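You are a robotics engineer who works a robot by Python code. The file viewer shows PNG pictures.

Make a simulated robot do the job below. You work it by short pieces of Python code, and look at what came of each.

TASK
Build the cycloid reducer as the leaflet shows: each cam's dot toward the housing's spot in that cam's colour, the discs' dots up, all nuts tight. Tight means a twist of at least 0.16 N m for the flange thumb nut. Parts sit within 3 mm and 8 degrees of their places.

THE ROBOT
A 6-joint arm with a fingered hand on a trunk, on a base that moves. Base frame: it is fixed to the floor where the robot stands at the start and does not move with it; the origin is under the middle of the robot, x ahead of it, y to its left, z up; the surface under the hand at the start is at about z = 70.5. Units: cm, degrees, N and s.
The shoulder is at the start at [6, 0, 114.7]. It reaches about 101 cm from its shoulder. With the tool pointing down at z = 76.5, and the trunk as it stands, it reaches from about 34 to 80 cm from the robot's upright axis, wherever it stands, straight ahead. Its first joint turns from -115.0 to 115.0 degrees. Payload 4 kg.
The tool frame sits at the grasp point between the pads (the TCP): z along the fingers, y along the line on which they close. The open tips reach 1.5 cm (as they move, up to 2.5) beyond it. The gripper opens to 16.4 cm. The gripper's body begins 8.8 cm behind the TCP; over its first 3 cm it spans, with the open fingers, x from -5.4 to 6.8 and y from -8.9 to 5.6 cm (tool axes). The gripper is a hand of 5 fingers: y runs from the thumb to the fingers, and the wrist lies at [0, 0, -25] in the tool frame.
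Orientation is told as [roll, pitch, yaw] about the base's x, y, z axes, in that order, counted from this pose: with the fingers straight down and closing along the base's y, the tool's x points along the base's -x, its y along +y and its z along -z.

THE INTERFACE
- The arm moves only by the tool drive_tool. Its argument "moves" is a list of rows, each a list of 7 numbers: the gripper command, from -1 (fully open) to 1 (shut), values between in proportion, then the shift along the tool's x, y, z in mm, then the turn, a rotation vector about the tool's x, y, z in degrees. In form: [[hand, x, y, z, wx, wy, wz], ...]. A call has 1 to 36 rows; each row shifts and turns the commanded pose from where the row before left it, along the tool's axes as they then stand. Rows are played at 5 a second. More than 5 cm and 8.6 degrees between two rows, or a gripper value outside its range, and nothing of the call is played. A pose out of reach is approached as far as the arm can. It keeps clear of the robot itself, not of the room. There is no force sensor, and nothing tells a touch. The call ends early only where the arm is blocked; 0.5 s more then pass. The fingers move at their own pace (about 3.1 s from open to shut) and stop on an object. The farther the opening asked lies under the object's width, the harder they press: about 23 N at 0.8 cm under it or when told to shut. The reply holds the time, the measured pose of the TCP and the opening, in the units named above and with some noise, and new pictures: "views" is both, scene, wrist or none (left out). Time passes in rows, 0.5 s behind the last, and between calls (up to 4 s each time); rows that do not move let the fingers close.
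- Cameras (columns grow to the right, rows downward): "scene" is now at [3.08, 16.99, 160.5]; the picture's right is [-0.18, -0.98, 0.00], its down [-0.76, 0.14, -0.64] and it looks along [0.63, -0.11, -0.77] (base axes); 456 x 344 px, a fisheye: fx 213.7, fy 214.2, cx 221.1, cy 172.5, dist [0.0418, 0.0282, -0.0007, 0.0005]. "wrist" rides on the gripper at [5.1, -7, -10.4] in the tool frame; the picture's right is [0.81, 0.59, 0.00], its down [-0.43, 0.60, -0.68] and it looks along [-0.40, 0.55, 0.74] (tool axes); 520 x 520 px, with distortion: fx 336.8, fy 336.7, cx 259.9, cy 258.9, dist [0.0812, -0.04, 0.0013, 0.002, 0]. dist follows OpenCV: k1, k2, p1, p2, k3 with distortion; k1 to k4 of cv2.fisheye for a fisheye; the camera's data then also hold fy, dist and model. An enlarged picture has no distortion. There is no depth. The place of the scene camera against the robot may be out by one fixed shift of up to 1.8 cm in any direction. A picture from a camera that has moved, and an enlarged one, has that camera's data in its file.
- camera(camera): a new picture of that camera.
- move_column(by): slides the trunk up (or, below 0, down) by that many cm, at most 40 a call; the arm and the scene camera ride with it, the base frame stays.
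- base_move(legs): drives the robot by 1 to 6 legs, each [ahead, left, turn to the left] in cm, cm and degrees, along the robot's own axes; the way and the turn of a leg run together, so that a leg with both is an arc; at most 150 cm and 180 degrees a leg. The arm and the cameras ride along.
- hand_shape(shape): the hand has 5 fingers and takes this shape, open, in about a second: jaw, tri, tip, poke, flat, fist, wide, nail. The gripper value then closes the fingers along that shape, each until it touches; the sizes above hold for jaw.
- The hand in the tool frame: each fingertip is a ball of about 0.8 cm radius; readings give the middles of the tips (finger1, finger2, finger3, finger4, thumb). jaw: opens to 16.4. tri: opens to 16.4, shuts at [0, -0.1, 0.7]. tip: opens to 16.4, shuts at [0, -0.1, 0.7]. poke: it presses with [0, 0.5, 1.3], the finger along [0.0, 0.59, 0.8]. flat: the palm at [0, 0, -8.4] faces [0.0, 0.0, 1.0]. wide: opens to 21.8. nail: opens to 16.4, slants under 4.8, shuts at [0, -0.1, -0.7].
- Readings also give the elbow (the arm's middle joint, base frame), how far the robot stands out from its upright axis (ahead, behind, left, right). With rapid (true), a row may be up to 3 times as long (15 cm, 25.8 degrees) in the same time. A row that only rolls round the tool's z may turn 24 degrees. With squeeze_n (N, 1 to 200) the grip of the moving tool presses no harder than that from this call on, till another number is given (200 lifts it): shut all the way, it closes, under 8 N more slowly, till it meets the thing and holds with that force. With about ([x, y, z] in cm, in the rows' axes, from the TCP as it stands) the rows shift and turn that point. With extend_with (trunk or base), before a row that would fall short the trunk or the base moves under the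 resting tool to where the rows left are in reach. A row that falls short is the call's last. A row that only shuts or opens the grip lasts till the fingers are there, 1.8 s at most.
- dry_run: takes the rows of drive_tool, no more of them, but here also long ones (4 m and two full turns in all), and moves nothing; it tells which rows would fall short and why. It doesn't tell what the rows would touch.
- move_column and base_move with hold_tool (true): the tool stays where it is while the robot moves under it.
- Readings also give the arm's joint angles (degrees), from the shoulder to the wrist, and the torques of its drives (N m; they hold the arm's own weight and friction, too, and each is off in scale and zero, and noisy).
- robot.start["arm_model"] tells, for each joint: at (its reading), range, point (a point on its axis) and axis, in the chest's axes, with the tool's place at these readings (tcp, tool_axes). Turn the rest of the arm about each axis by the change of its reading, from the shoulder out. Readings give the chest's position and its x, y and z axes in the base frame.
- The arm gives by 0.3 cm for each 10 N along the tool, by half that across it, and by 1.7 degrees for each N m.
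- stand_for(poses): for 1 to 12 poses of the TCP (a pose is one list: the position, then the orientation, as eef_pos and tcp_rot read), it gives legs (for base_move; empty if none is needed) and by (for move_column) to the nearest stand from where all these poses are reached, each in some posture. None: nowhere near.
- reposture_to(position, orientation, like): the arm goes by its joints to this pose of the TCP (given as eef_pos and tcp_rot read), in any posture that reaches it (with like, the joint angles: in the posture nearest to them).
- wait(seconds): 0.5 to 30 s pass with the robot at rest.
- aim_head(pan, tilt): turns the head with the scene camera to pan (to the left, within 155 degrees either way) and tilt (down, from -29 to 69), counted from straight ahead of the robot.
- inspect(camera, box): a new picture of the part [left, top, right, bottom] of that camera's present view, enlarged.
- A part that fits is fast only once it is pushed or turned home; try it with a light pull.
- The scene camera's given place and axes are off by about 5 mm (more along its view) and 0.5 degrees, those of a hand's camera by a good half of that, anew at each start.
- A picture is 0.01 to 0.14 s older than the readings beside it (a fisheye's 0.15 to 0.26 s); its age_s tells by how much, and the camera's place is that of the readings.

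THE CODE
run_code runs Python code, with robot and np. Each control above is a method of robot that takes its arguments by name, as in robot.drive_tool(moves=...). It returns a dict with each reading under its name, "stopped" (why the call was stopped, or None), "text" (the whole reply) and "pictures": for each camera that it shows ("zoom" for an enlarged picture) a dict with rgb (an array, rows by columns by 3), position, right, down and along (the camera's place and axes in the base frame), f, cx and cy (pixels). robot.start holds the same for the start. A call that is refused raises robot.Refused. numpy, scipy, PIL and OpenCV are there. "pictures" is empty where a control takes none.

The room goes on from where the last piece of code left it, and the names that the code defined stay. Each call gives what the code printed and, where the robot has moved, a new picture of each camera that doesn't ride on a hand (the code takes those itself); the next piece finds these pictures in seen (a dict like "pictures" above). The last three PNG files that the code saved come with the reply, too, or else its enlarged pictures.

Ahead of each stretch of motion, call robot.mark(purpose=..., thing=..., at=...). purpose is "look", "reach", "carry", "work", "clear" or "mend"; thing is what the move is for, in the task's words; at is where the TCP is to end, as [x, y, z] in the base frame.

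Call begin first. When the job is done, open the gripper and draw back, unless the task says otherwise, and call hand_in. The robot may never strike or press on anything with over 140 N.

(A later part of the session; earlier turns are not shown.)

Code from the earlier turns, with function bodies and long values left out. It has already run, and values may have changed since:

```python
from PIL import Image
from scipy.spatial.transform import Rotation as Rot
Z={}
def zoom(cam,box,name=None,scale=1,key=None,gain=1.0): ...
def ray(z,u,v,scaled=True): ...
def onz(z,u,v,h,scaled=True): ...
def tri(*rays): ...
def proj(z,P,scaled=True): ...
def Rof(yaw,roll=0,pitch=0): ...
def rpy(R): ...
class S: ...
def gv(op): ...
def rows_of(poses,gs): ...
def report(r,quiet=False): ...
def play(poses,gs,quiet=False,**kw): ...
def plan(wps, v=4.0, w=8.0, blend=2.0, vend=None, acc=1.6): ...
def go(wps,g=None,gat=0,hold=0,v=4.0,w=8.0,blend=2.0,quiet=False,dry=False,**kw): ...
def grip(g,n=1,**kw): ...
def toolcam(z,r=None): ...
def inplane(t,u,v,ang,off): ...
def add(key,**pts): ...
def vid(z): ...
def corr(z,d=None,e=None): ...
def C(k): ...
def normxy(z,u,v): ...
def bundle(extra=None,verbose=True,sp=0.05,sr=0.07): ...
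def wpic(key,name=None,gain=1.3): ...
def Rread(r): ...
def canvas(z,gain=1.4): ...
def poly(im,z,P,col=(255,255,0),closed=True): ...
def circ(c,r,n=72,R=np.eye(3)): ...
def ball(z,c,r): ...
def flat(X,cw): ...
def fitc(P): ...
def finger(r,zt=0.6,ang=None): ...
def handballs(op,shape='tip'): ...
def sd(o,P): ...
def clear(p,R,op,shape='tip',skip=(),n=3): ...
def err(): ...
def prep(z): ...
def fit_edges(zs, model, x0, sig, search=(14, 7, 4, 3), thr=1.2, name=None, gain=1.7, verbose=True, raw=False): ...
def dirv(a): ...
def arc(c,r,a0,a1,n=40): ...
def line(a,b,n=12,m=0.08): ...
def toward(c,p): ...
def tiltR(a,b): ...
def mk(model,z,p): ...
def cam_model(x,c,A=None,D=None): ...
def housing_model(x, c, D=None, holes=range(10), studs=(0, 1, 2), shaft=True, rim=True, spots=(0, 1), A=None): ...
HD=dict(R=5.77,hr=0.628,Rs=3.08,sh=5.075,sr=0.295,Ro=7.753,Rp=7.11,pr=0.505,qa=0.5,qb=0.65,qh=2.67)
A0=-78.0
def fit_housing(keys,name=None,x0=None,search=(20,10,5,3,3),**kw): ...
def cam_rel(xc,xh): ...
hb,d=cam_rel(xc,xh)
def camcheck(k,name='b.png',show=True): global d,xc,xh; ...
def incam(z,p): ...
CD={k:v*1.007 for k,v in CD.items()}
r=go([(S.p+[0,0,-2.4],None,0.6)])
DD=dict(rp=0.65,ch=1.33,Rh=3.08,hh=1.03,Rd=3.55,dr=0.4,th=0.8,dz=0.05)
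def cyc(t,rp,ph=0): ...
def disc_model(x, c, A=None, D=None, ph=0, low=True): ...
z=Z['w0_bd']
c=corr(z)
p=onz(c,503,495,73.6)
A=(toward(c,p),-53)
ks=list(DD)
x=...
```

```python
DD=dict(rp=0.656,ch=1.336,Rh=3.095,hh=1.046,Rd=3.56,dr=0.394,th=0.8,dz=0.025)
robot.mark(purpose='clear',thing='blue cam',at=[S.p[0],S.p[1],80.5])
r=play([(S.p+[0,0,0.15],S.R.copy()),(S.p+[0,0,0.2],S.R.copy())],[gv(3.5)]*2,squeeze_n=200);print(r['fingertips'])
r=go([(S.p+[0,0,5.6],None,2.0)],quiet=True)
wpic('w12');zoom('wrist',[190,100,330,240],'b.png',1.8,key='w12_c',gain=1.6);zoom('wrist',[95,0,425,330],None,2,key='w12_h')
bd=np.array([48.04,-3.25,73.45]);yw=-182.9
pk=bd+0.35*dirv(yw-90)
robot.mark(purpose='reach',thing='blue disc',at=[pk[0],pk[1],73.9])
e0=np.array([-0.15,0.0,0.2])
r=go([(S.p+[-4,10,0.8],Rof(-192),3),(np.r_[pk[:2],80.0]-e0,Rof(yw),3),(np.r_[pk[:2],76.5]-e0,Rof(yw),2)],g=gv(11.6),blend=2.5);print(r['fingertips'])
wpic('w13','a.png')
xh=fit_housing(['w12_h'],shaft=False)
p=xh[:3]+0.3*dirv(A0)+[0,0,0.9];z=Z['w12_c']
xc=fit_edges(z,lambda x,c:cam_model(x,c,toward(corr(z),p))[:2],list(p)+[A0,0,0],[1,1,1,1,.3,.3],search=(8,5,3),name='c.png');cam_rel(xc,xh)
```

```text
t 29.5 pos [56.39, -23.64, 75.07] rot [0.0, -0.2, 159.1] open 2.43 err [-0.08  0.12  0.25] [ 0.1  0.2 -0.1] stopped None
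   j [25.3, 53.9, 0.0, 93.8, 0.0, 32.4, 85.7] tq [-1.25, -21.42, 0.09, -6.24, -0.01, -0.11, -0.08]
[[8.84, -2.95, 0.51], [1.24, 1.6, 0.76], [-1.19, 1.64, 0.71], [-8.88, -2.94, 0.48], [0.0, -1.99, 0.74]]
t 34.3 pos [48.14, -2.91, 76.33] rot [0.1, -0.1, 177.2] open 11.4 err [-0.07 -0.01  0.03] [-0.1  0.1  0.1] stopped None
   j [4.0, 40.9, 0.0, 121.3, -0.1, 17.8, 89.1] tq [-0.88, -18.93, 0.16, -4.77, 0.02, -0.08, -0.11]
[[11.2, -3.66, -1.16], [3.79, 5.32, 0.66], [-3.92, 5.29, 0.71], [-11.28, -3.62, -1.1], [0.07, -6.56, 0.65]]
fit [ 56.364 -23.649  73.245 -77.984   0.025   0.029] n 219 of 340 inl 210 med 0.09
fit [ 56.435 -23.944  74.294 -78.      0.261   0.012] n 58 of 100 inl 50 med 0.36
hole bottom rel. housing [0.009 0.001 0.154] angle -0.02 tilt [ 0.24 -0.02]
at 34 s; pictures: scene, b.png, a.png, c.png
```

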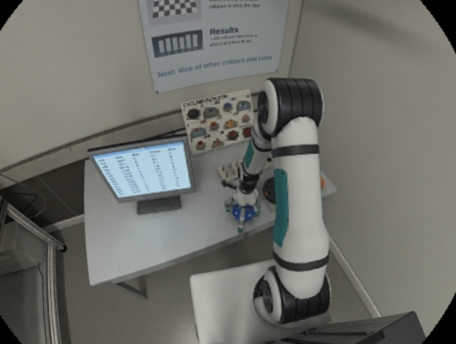

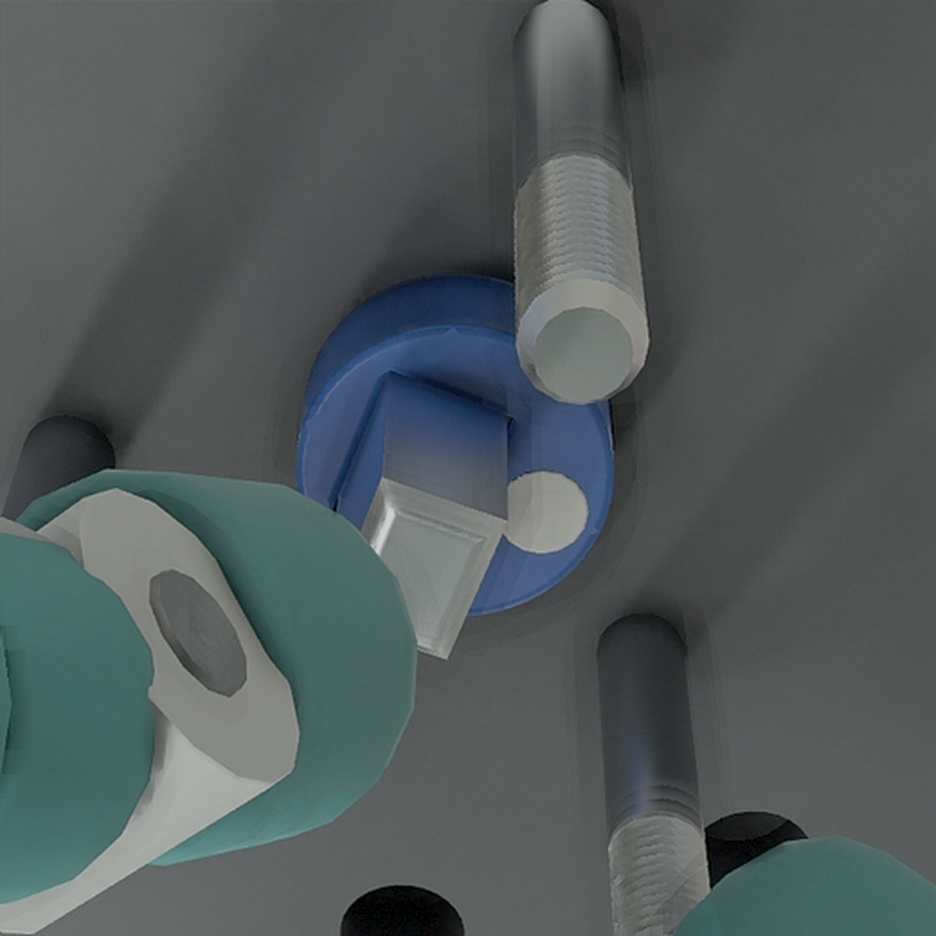

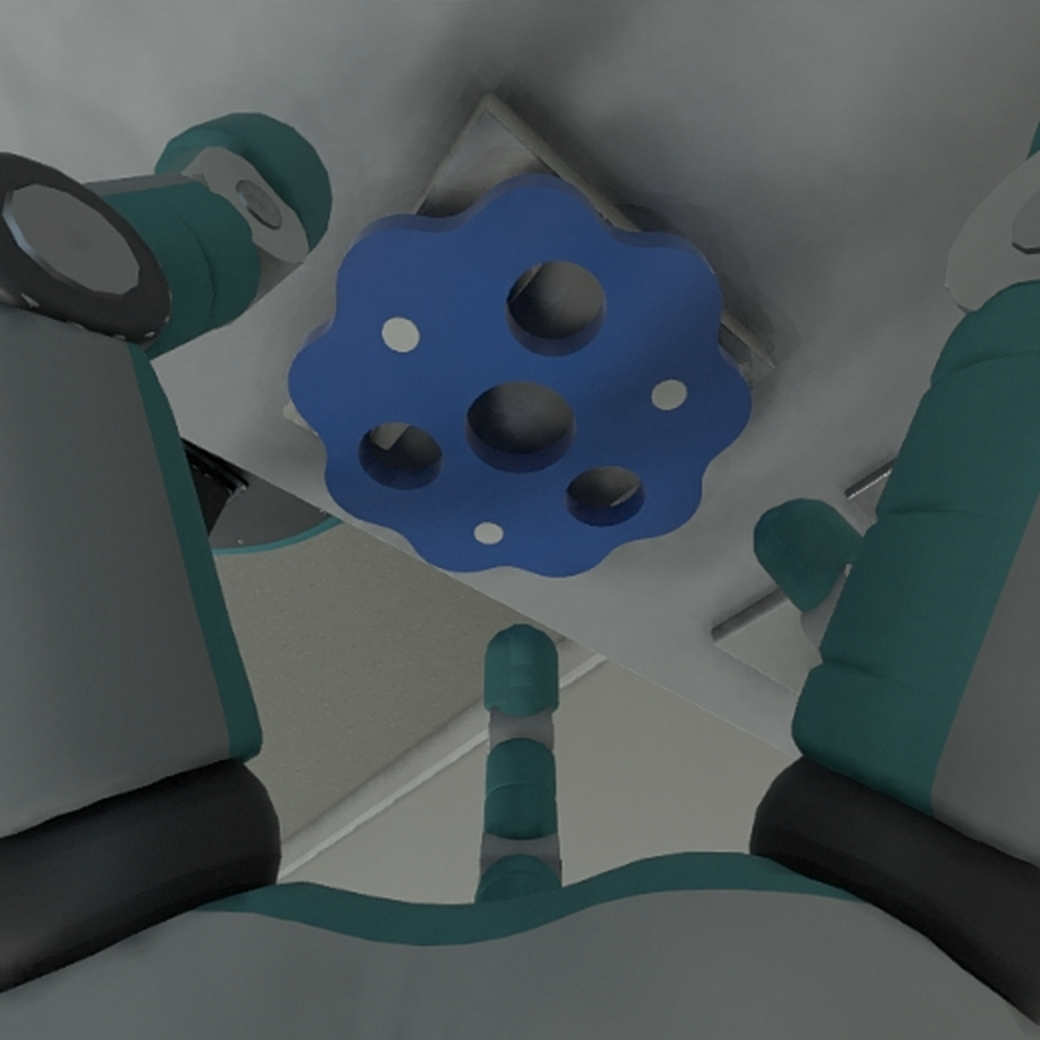

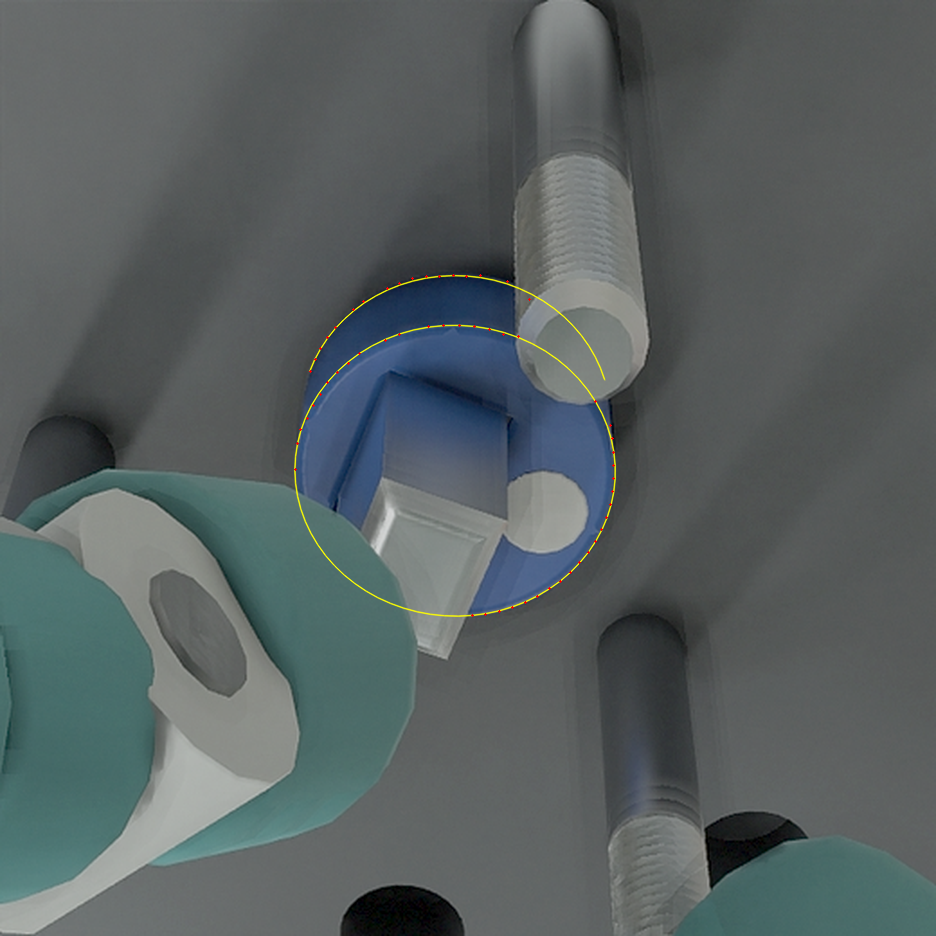

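```python
def fit_disc(keys,p,a,ph=0,name=None,tilt=0.3,search=(20,10,5,3,3),low=True):
    A=(toward(C(keys[0]),p),a)
    return fit_edges([Z[k] for k in keys],lambda x,c:disc_model(x,c,A,ph=ph,low=low),list(p)+[a,0,0],[1,1,1,10,tilt,tilt],name=name,search=search)
zoom('wrist',[130,60,390,320],None,1.8,key='w13_d')
xd=fit_disc(['w13_d'],bd,-52.9,name='a.png')
# position relative to the tool, from the camera alone (nominal mount)
def tool_of(z,camt):
    c=corr(z);M=np.stack([c['right'],c['down'],c['along']],1);Rt=M@MT.T;return c['position']-Rt@camt,Rt
s_,c_=np.sin(np.radians(42.6)),np.cos(np.radians(42.6));rr=np.array([np.cos(np.radians(36)),np.sin(np.radians(36)),0]);hh=np.array([-rr[1],rr[0],0])
MT=np.stack([rr,hh*c_-np.array([0,0,1])*s_,hh*s_+np.array([0,0,1])*c_],1);CT=np.array([5.09,-7.01,-10.4])
pt,Rt=tool_of(Z['w13_d'],CT);print(pt,rpy(Rt),'disc in tool',Rt.T@(xd[:3]-pt))
for k,p in (('w7_c',[59.061,-7.996,71.459]),('w9_c',[56.36,-23.912,77.633])):
    pt,Rt=tool_of(Z[k],CT);cp=corr(Z[k])['position'];p=cp+(np.array(p)-cp)*1.007;print(k,pt,rpy(Rt),Rt.T@(p-pt))
z=Z['w12_c'];p=xh[:3]+0.3*dirv(A0)+[0,0,1.0]
xc=fit_edges(z,lambda x,c:[cam_model(x,c,toward(corr(z),p))[i] for i in(0,1,6)],list(p)+[A0,0,0],[1,1,1,5,5,5],search=(8,5,3));cam_rel(xc,xh)
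```

```text
fit [ 47.892  -3.474  73.42  -52.934   0.011   0.043] n 388 of 411 inl 379 med 0.13
[48.403 -2.888 76.433] [ -0.109  -0.299 177.022] disc in tool [-0.464  0.618  3.015]
w7_c [59.111 -7.801 72.298] [  -0.24    -0.528 -139.88 ] [-0.193  0.17   0.919]
w9_c [ 56.499 -23.879  78.286] [ -0.087  -0.51  159.517] [-0.149  0.13   0.731]
fit [ 56.434 -23.947  74.283 -79.151   0.464  -0.21 ] n 80 of 124 inl 74 med 0.34
hole bottom rel. housing [0.017 0.003 0.144] angle -1.17 tilt [ 0.44 -0.24]
at 34 s; pictures: a.png
```

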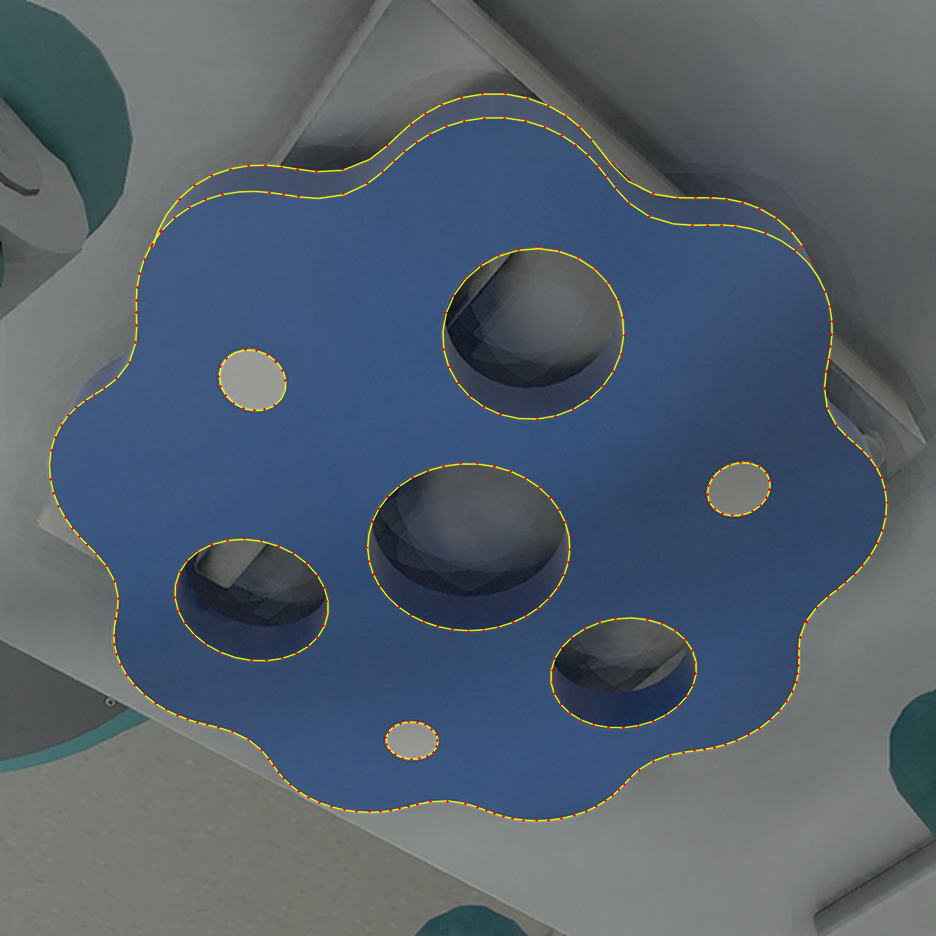

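```python
CT=np.array([5.26,-7.16,-10.45])
def intool(z,p):
    pt,Rt=tool_of(z,CT);return Rt.T@(np.array(p)-pt)
def fromtool(z,q):
    pt,Rt=tool_of(z,CT);return pt+Rt@np.array(q)
def yaw_of(z): return rpy(tool_of(z,CT)[1])[2]
def wrap(a,m=360): return (a+m/2)%m-m/2
q=intool(Z['w13_d'],xd[:3]);mv=S.R@(q-[0,0.35,0.5]);mv[2]-=0.08
r=go([(S.p+[mv[0],mv[1],-1.0],None,1.0),(S.p+mv,None,1.0)],blend=0.4);print(r['fingertips'])
r=grip(1.0,n=2,squeeze_n=10);print(r['fingertips'])
zoom('wrist',[110,70,410,370],None,1.8,key='w14_d')
xd=fit_disc(['w14_d'],fromtool(Z['w14_d'],[0,0.35,0.5]),-52.9,name='a.png',tilt=3);print(intool(Z['w14_d'],xd[:3]),xd[3]-yaw_of(Z['w14_d']))
```

```text
t 35.3 pos [47.95, -3.1, 73.93] rot [0.1, -0.2, 177.2] open 11.4 err [ 0.04 -0.1   0.18] [-0.1  0.2  0.1] stopped None
   j [4.3, 44.8, 0.0, 120.0, -0.2, 15.2, 88.7] tq [-1.04, -19.48, 0.28, -4.47, 0.03, -0.08, -0.13]
[[11.2, -3.66, -1.16], [3.79, 5.32, 0.66], [-3.92, 5.29, 0.71], [-11.28, -3.62, -1.1], [0.07, -6.56, 0.65]]
t 37.4 pos [47.97, -3.1, 73.96] rot [0.1, -0.1, 177.2] open 9.85 err [ 0.06 -0.1   0.21] [-0.1  0.1  0.1] stopped None
   j [4.3, 44.8, 0.0, 120.0, -0.1, 15.2, 88.6] tq [-1.15, -19.04, 0.22, -4.5, 0.09, 0.12, -0.16]
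[[9.68, -3.17, 0.18], [3.13, 4.36, 0.56], [-3.32, 4.49, 0.72], [-9.7, -3.21, 0.12], [-0.07, -5.95, 0.64]]
fit [ 47.988  -3.268  73.489 -52.959   0.007   0.049] n 360 of 411 inl 355 med 0.14
[-0.102  0.039  0.456] -229.94196513004155
at 37 s; pictures: scene, a.png
```

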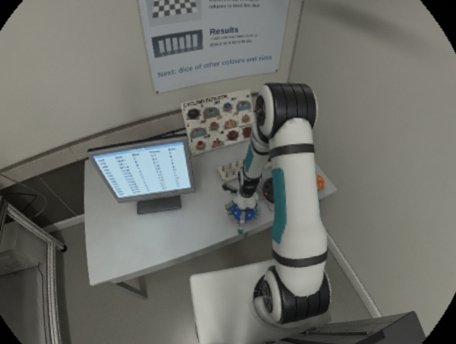

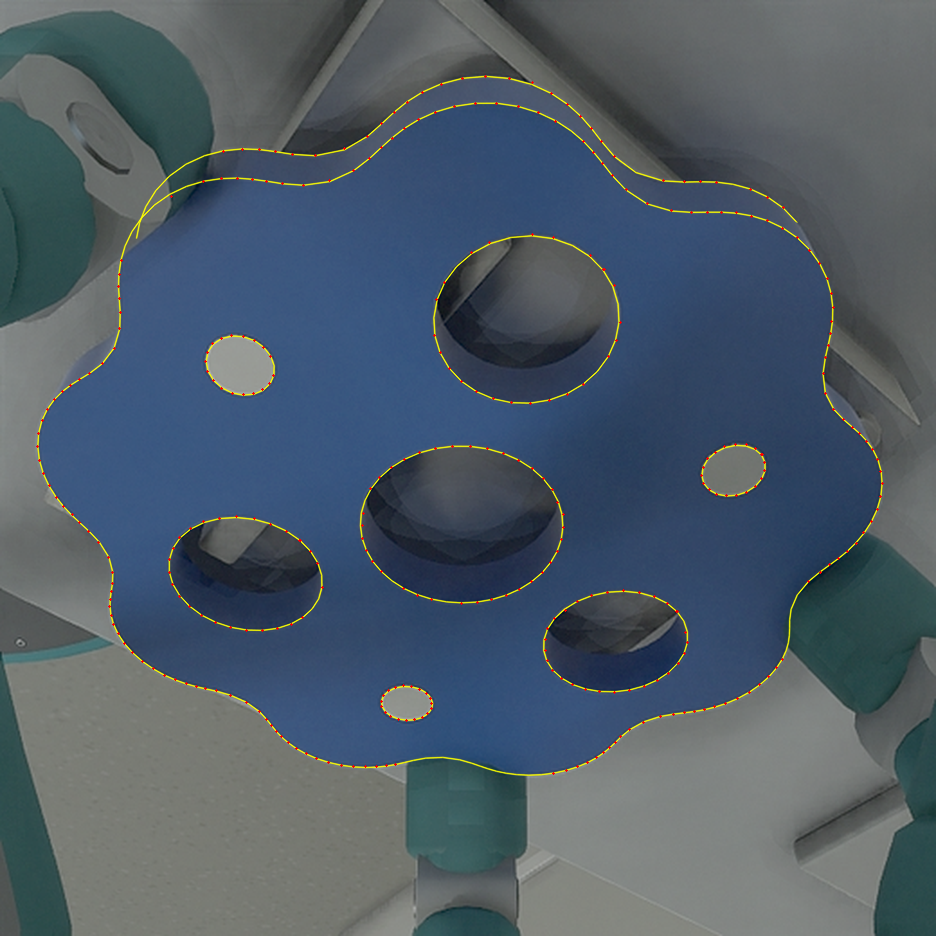

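```python
S.held=intool(Z['w14_d'],xd[:3]);S.helda=xd[3]-yaw_of(Z['w14_d'])
HC=np.array([56.39,-23.48,73.33])
yw=-207.9;tg=HC+0.3*dirv(A0)-Rof(yw)@S.held;tg[2]=80.5
robot.mark(purpose='carry',thing='blue disc',at=[tg[0],tg[1],74.9])
e0=np.array([-0.15,0.05,0.05])
r=go([(S.p+[0,0,1.5],None,0.8),(np.r_[S.p[:2]+[1,-3],80.9],Rof(-188),3),(tg-e0+[0,0,0.3],Rof(yw),3.5),(tg-e0,None,1)],blend=1.5,hold=1);print(r['fingertips'])
def disccheck(k,ph=0,show=True,**kw):
    global xh,xd,d,da
    zoom('wrist',[40,0,480,440],None,2,key=k+'_h');z=zoom('wrist',[110,70,410,370],None,1.8,key=k+'_d');zoom('wrist',[130,0,390,260],None,1.8,key=k+'_t')
    xd=fit_disc([k+'_d'],fromtool(z,S.held),wrap(S.helda+yaw_of(z)),ph=ph,name='b.png' if show else None,tilt=3)
    S.held=intool(z,xd[:3]);S.helda=xd[3]-yaw_of(z)
    xh=fit_housing([k+'_h',k+'_t'],name='a.png' if show else None,shaft=False,**kw)
    d=tiltR(xh[4],xh[5]).T@(xd[:3]+tiltR(xd[4],xd[5])@[0,0,-0.8]-xh[:3])-0.3*dirv(xh[3]+ph);da=xd[3]-xh[3]
    print('disc bottom off',d.round(3),'angle',round(da,2),'tilt',(xd[4:]-xh[4:]).round(2),'held',S.held)
def housing_model(x,c,D=None,holes=range(10),studs=(0,1,2),shaft=True,rim=True,spots=(0,1),A=None,near=False):
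    D=D or HD;a=x[3];L=[arc(D['R']*dirv(a+36*i),D['hr'],0,360,20) for i in holes]
    L+=[arc(D['Rs']*dirv(a+90+120*i)+[0,0,D['sh']],D['sr'],0,360,20) for i in studs]
    L+=[arc(D['Rp']*dirv(a+180*i)+[0,0,0.03],D['pr'],0,360,20) for i in spots]
    if rim:L+=[arc([0,0,0],D['Ro'],A+100,A+260,40)]
    if near:L+=[arc([0,0,0],D['Ro'],A-100,A+100,60)]
    if shaft:
        q=[D['qa']*s*dirv(a)+D['qb']*t*dirv(a+90)+[0,0,D['qh']] for s,t in((1,1),(-1,1),(-1,-1),(1,-1))];L+=[line(q[i-1],q[i],10) for i in range(4)]
    T=tiltR(x[4],x[5]);return [P@T.T+x[:3] for P in L]
disccheck('w15',holes=(1,2,3,4),studs=(),spots=(),rim=False,near=True)
```

```text
t 40.9 pos [56.64, -23.84, 80.72] rot [0.0, 0.0, 152.3] open 9.85 err [-0.07 -0.    0.27] [0.  0.  0.2] stopped None
   j [25.2, 47.0, 0.0, 96.3, 0.0, 36.4, 92.4] tq [-1.54, -23.76, 0.29, -7.96, -0.03, -0.05, -0.04]
[[9.03, -2.85, 0.47], [3.15, 4.44, 0.64], [-3.32, 4.49, 0.72], [-8.97, -2.85, 0.49], [0.01, -5.98, 0.68]]
fit [ 56.614 -23.869  80.134 -77.589  -0.058   0.06 ] n 357 of 411 inl 353 med 0.12
fit [ 56.439 -23.489  73.334 -77.917   0.026  -0.038] n 187 of 280 inl 181 med 0.12
disc bottom off [ 0.115 -0.085  6.   ] angle 0.33 tilt [-0.08  0.1 ] held [-0.118  0.085  0.48 ]
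at 41 s; pictures: scene, b.png, a.png
```

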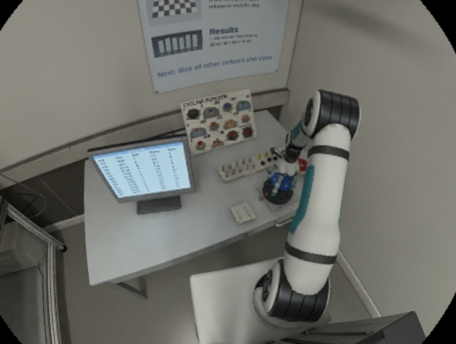

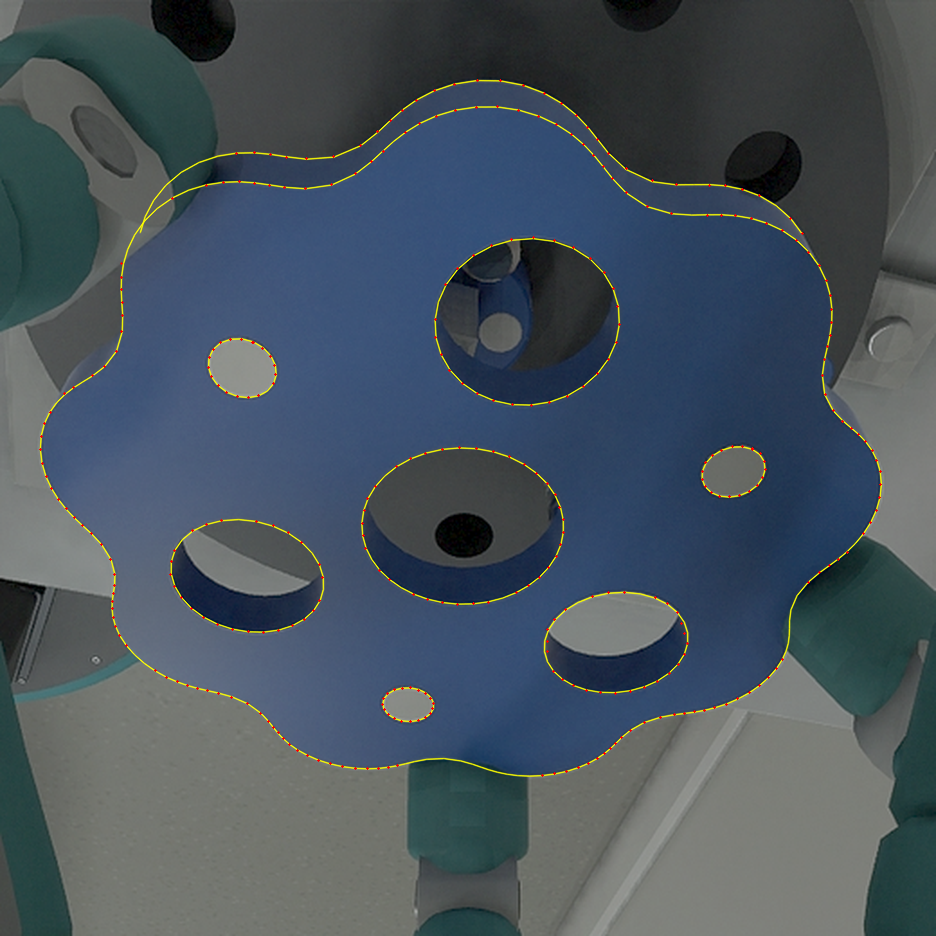

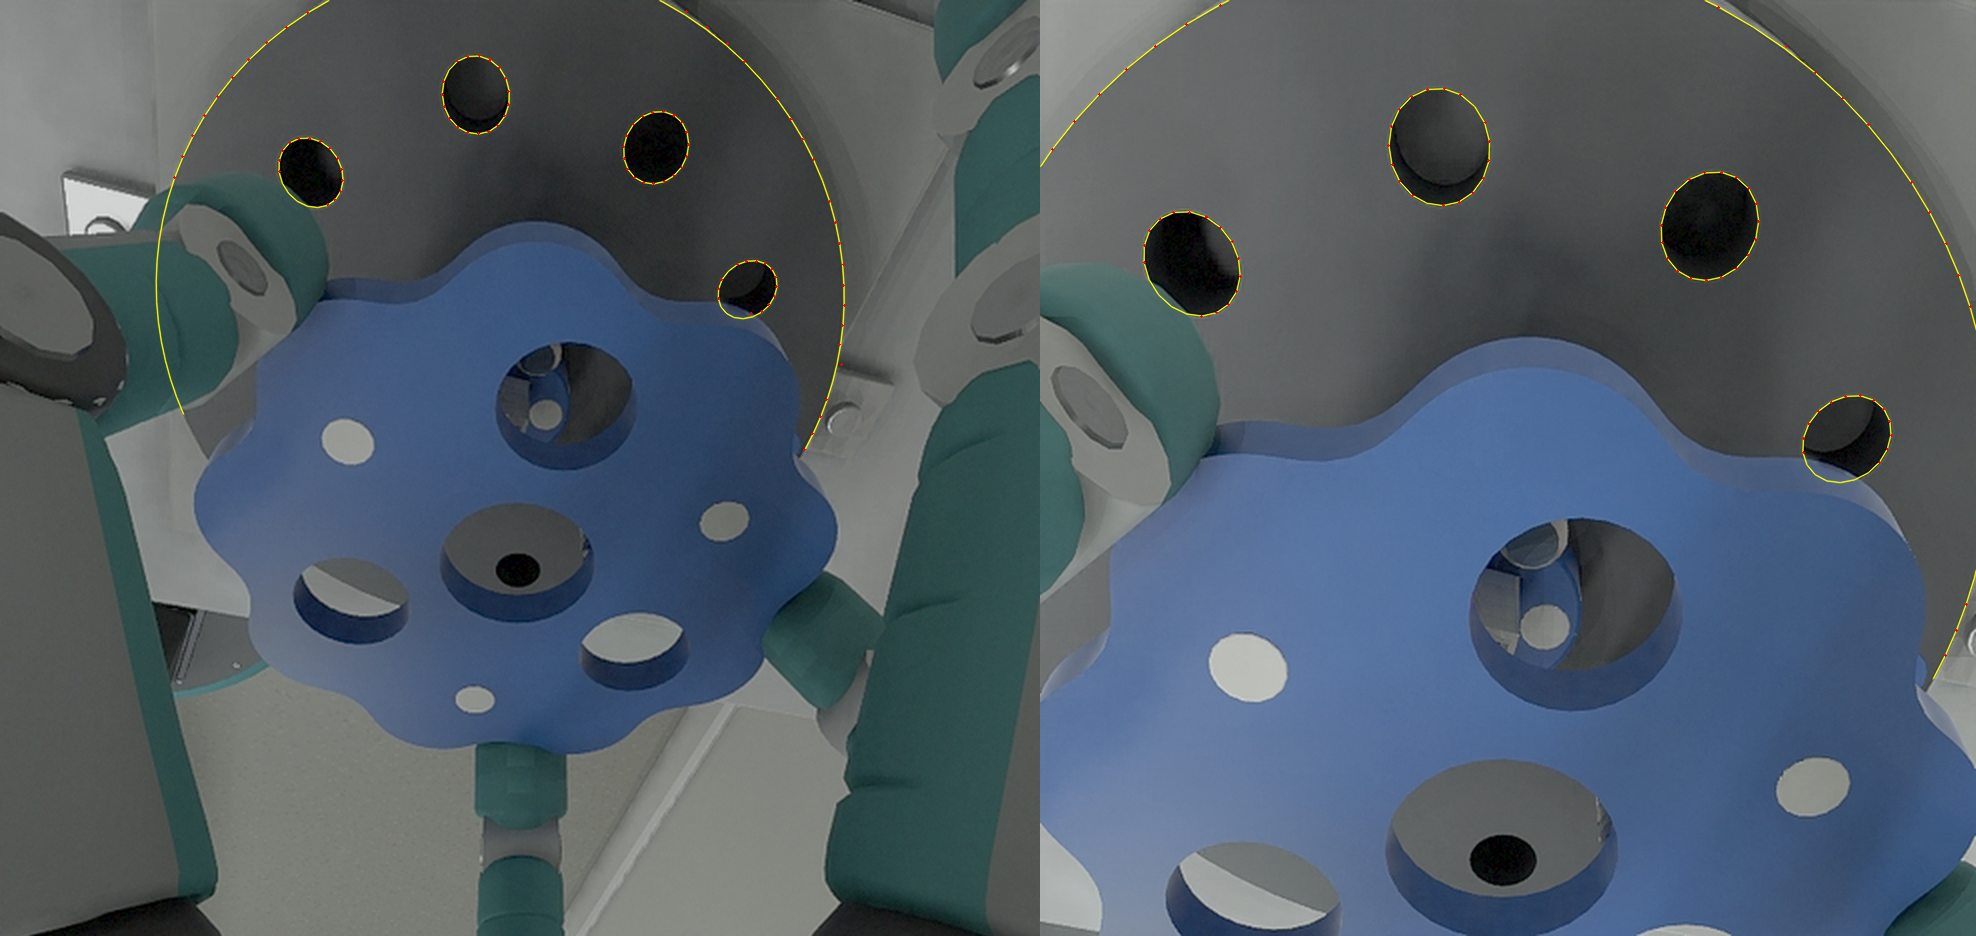

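```python
def Rz(a): return Rot.from_euler('z',a,degrees=True).as_matrix()
r=go([(S.p+[-d[0],-d[1],-0.6],Rz(-da)@S.R,1.0),(S.p+[-d[0],-d[1],1.35-d[2]],None,1.2)],blend=0.3,hold=1)
disccheck('w16',holes=(1,2,3,4),spots=(),rim=False,near=True)
```

```text
t 42.3 pos [56.35, -23.86, 75.79] rot [0.1, 0.0, 151.9] open 9.84 err [-0.25 -0.11 -0.01] [-0.1  0.   0.1] stopped None
   j [25.3, 52.9, 0.0, 94.4, -0.1, 32.5, 92.9] tq [-1.3, -24.36, 0.19, -7.54, 0.05, -0.08, -0.1]
fit [ 56.426 -23.834  75.362 -78.021   0.046   0.148] n 355 of 411 inl 332 med 0.11
fit [ 56.395 -23.5    73.329 -77.938   0.067   0.118] n 223 of 400 inl 207 med 0.13
disc bottom off [-0.036 -0.038  1.233] angle -0.08 tilt [-0.02  0.03] held [-0.118  0.083  0.471]
at 42 s; pictures: scene, b.png, a.png
```

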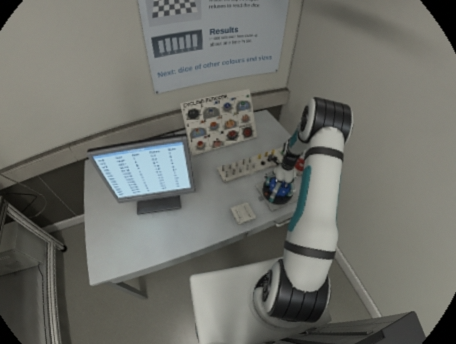

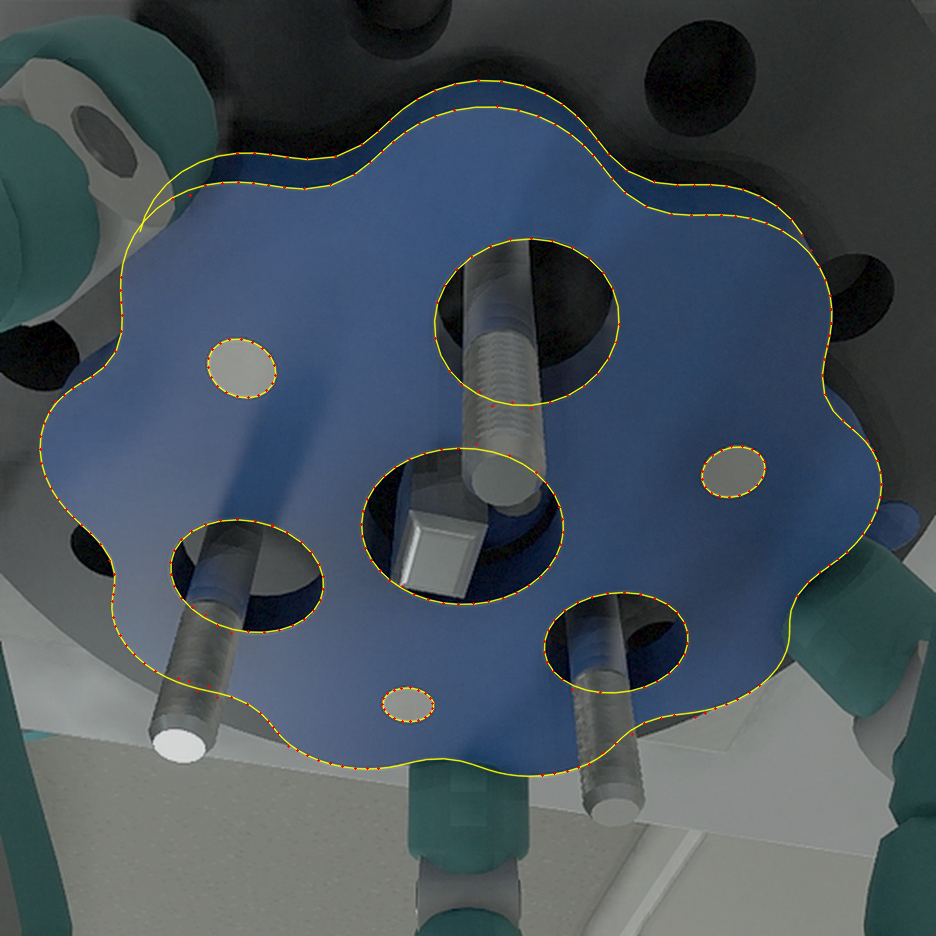

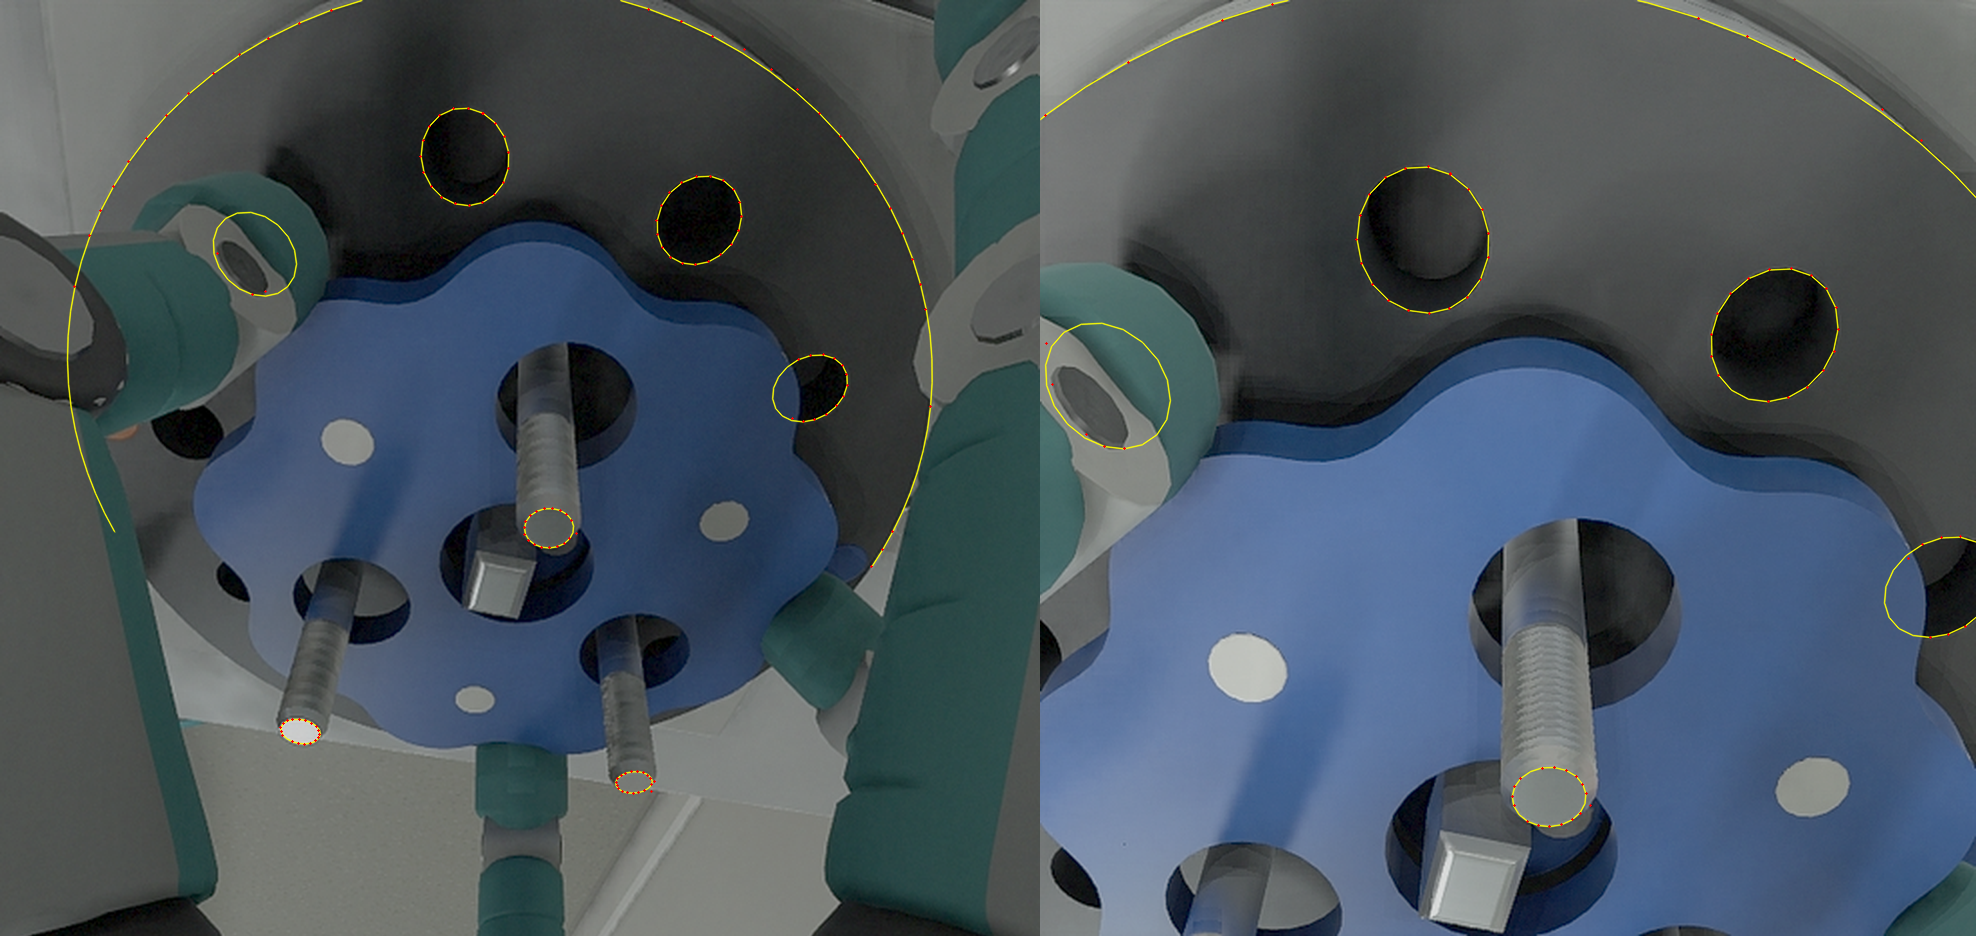

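```python
r=go([(S.p+[-d[0]*0.8,-d[1]*0.8,-0.08],None,0.2),(S.p+[-d[0]*0.8,-d[1]*0.8,0.65-d[2]],None,0.3)],blend=0.0,hold=0)
disccheck('w17',holes=(1,2,3),spots=(),rim=False,near=True)
```

```text
t 43.1 pos [56.6, -23.84, 75.39] rot [0.1, 0.1, 151.9] open 9.84 err [-0.02 -0.12  0.17] [-0.1 -0.   0.1] stopped None
   j [25.3, 53.5, 0.0, 93.9, -0.1, 32.4, 92.9] tq [-1.37, -21.33, 0.14, -6.71, 0.01, -0.04, -0.06]
fit [ 56.66  -23.943  75.026 -78.043   0.083   0.385] n 353 of 411 inl 329 med 0.12
fit [ 56.546 -23.58   73.289 -77.981  -0.054  -0.037] n 216 of 360 inl 208 med 0.15
disc bottom off [ 0.046 -0.069  0.937] angle -0.06 tilt [0.14 0.42] held [-0.113  0.082  0.421]
at 43 s; pictures: scene, b.png, a.png
```

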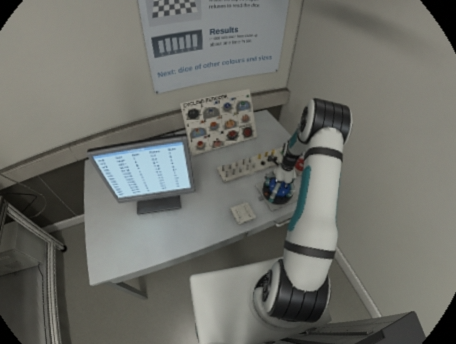

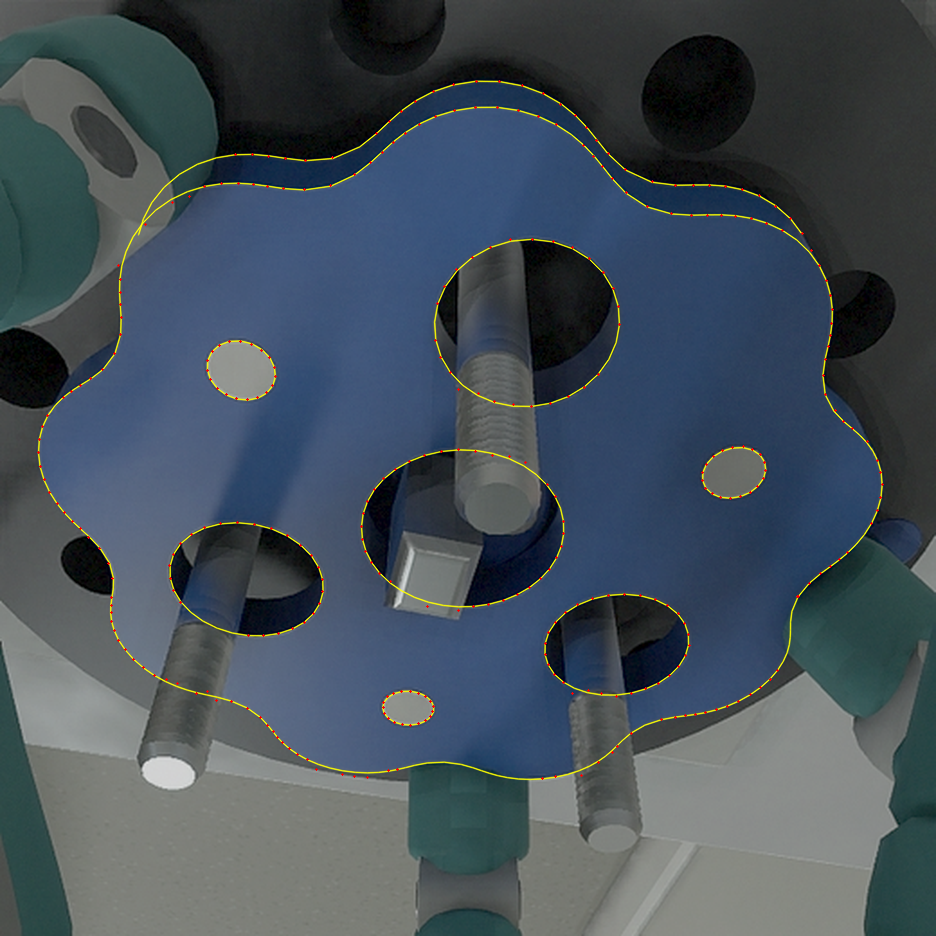

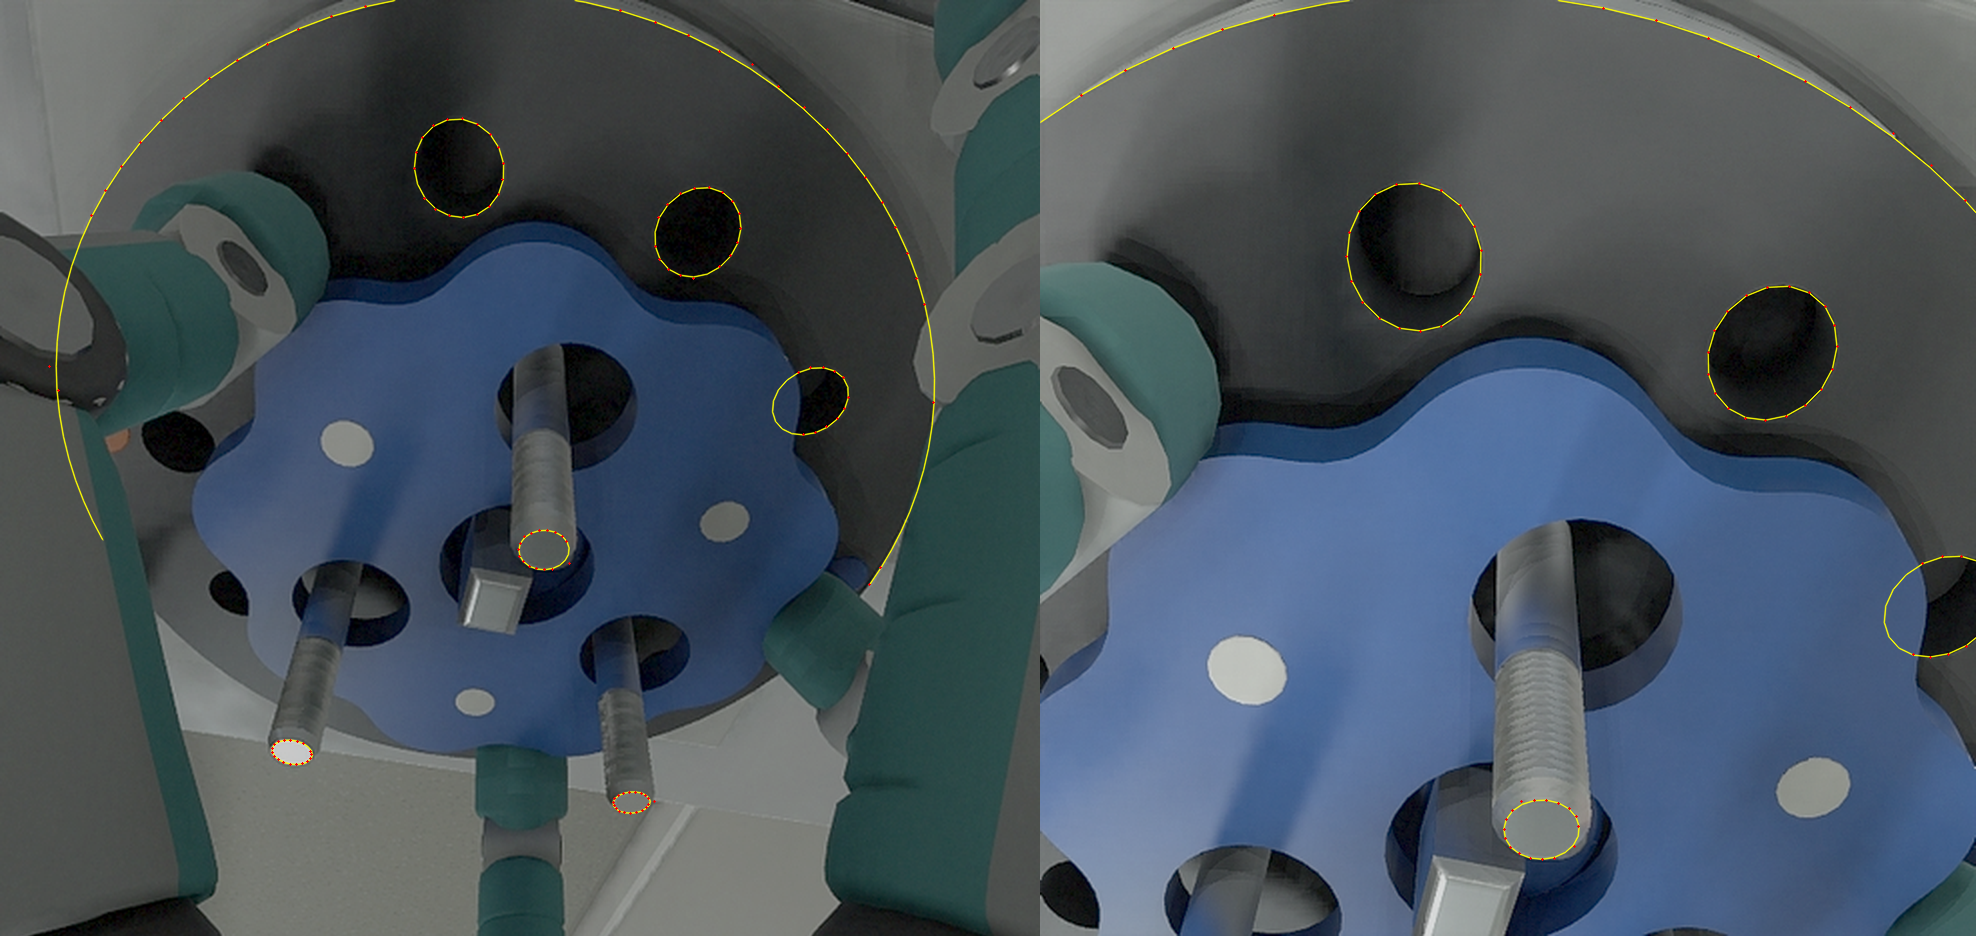

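```python
r=play([(S.p+[-0.03,0.05,0.1],S.R.copy()),(S.p+[-0.06,0.10,0.1],S.R.copy())],[S.g]*2)
disccheck('w18',holes=(1,2,3),spots=(),rim=False,near=True,show=False);Image.fromarray(canvas(Z['w18_d'])).save('a.png')
```

```text
t 43.7 pos [56.54, -23.83, 75.41] rot [0.1, 0.0, 151.9] open 9.84 err [-0.02 -0.21  0.09] [-0.1  0.   0.1] stopped None
   j [25.2, 53.4, 0.0, 94.2, -0.1, 32.3, 92.9] tq [-1.04, -24.08, 0.03, -7.14, 0.06, -0.08, -0.09]
fit [ 56.379 -23.907  74.895 -78.13   -0.048   0.403] n 345 of 411 inl 328 med 0.11
fit [ 56.342 -23.663  73.266 -78.085  -0.023   0.131] n 210 of 360 inl 204 med 0.13
disc bottom off [-0.033  0.048  0.83 ] angle -0.04 tilt [-0.03  0.27] held [-0.121  0.078  0.46 ]
at 44 s; pictures: scene, a.png
```

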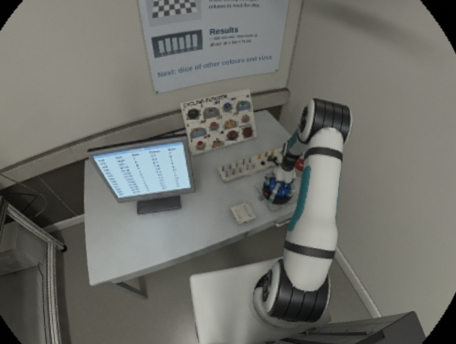

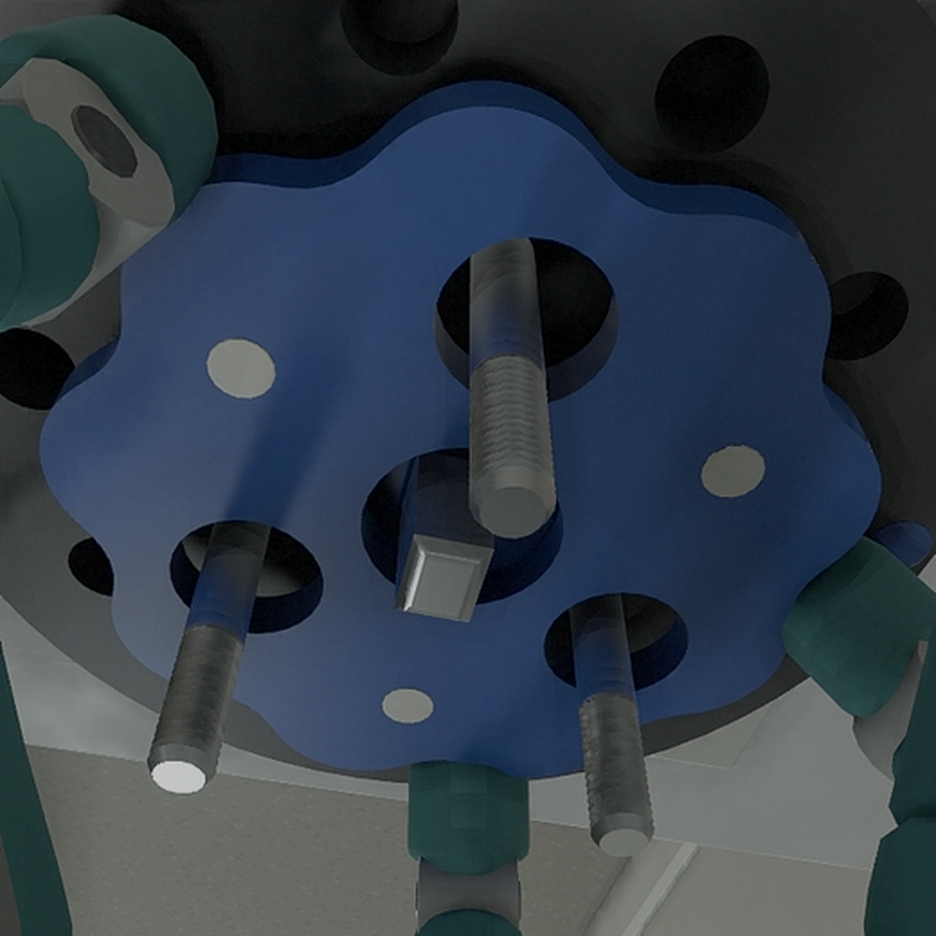

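```python
r=go([(S.p+[0.015,-0.025,-0.62],None,0.3)])
disccheck('w19',holes=(1,2,3),spots=(),rim=False,near=True,show=False);Image.fromarray(canvas(Z['w19_d'])).save('a.png')
```

```text
t 44.6 pos [56.32, -23.67, 75.03] rot [0.2, 0.2, 151.9] open 9.85 err [-0.26 -0.02  0.33] [-0.3 -0.1  0.1] stopped None
   j [25.2, 53.9, 0.0, 94.1, -0.4, 31.7, 93.3] tq [-1.33, -21.69, 0.41, -6.18, 0.12, -0.01, -0.13]
fit [ 56.303 -23.846  74.552 -77.958  -0.699  -0.412] n 352 of 411 inl 327 med 0.11
fit [ 56.335 -23.522  73.285 -77.948  -0.235  -0.015] n 211 of 360 inl 207 med 0.13
disc bottom off [-0.088 -0.043  0.466] angle -0.01 tilt [-0.46 -0.4 ] held [-0.137  0.084  0.463]
at 45 s; pictures: scene, a.png
```

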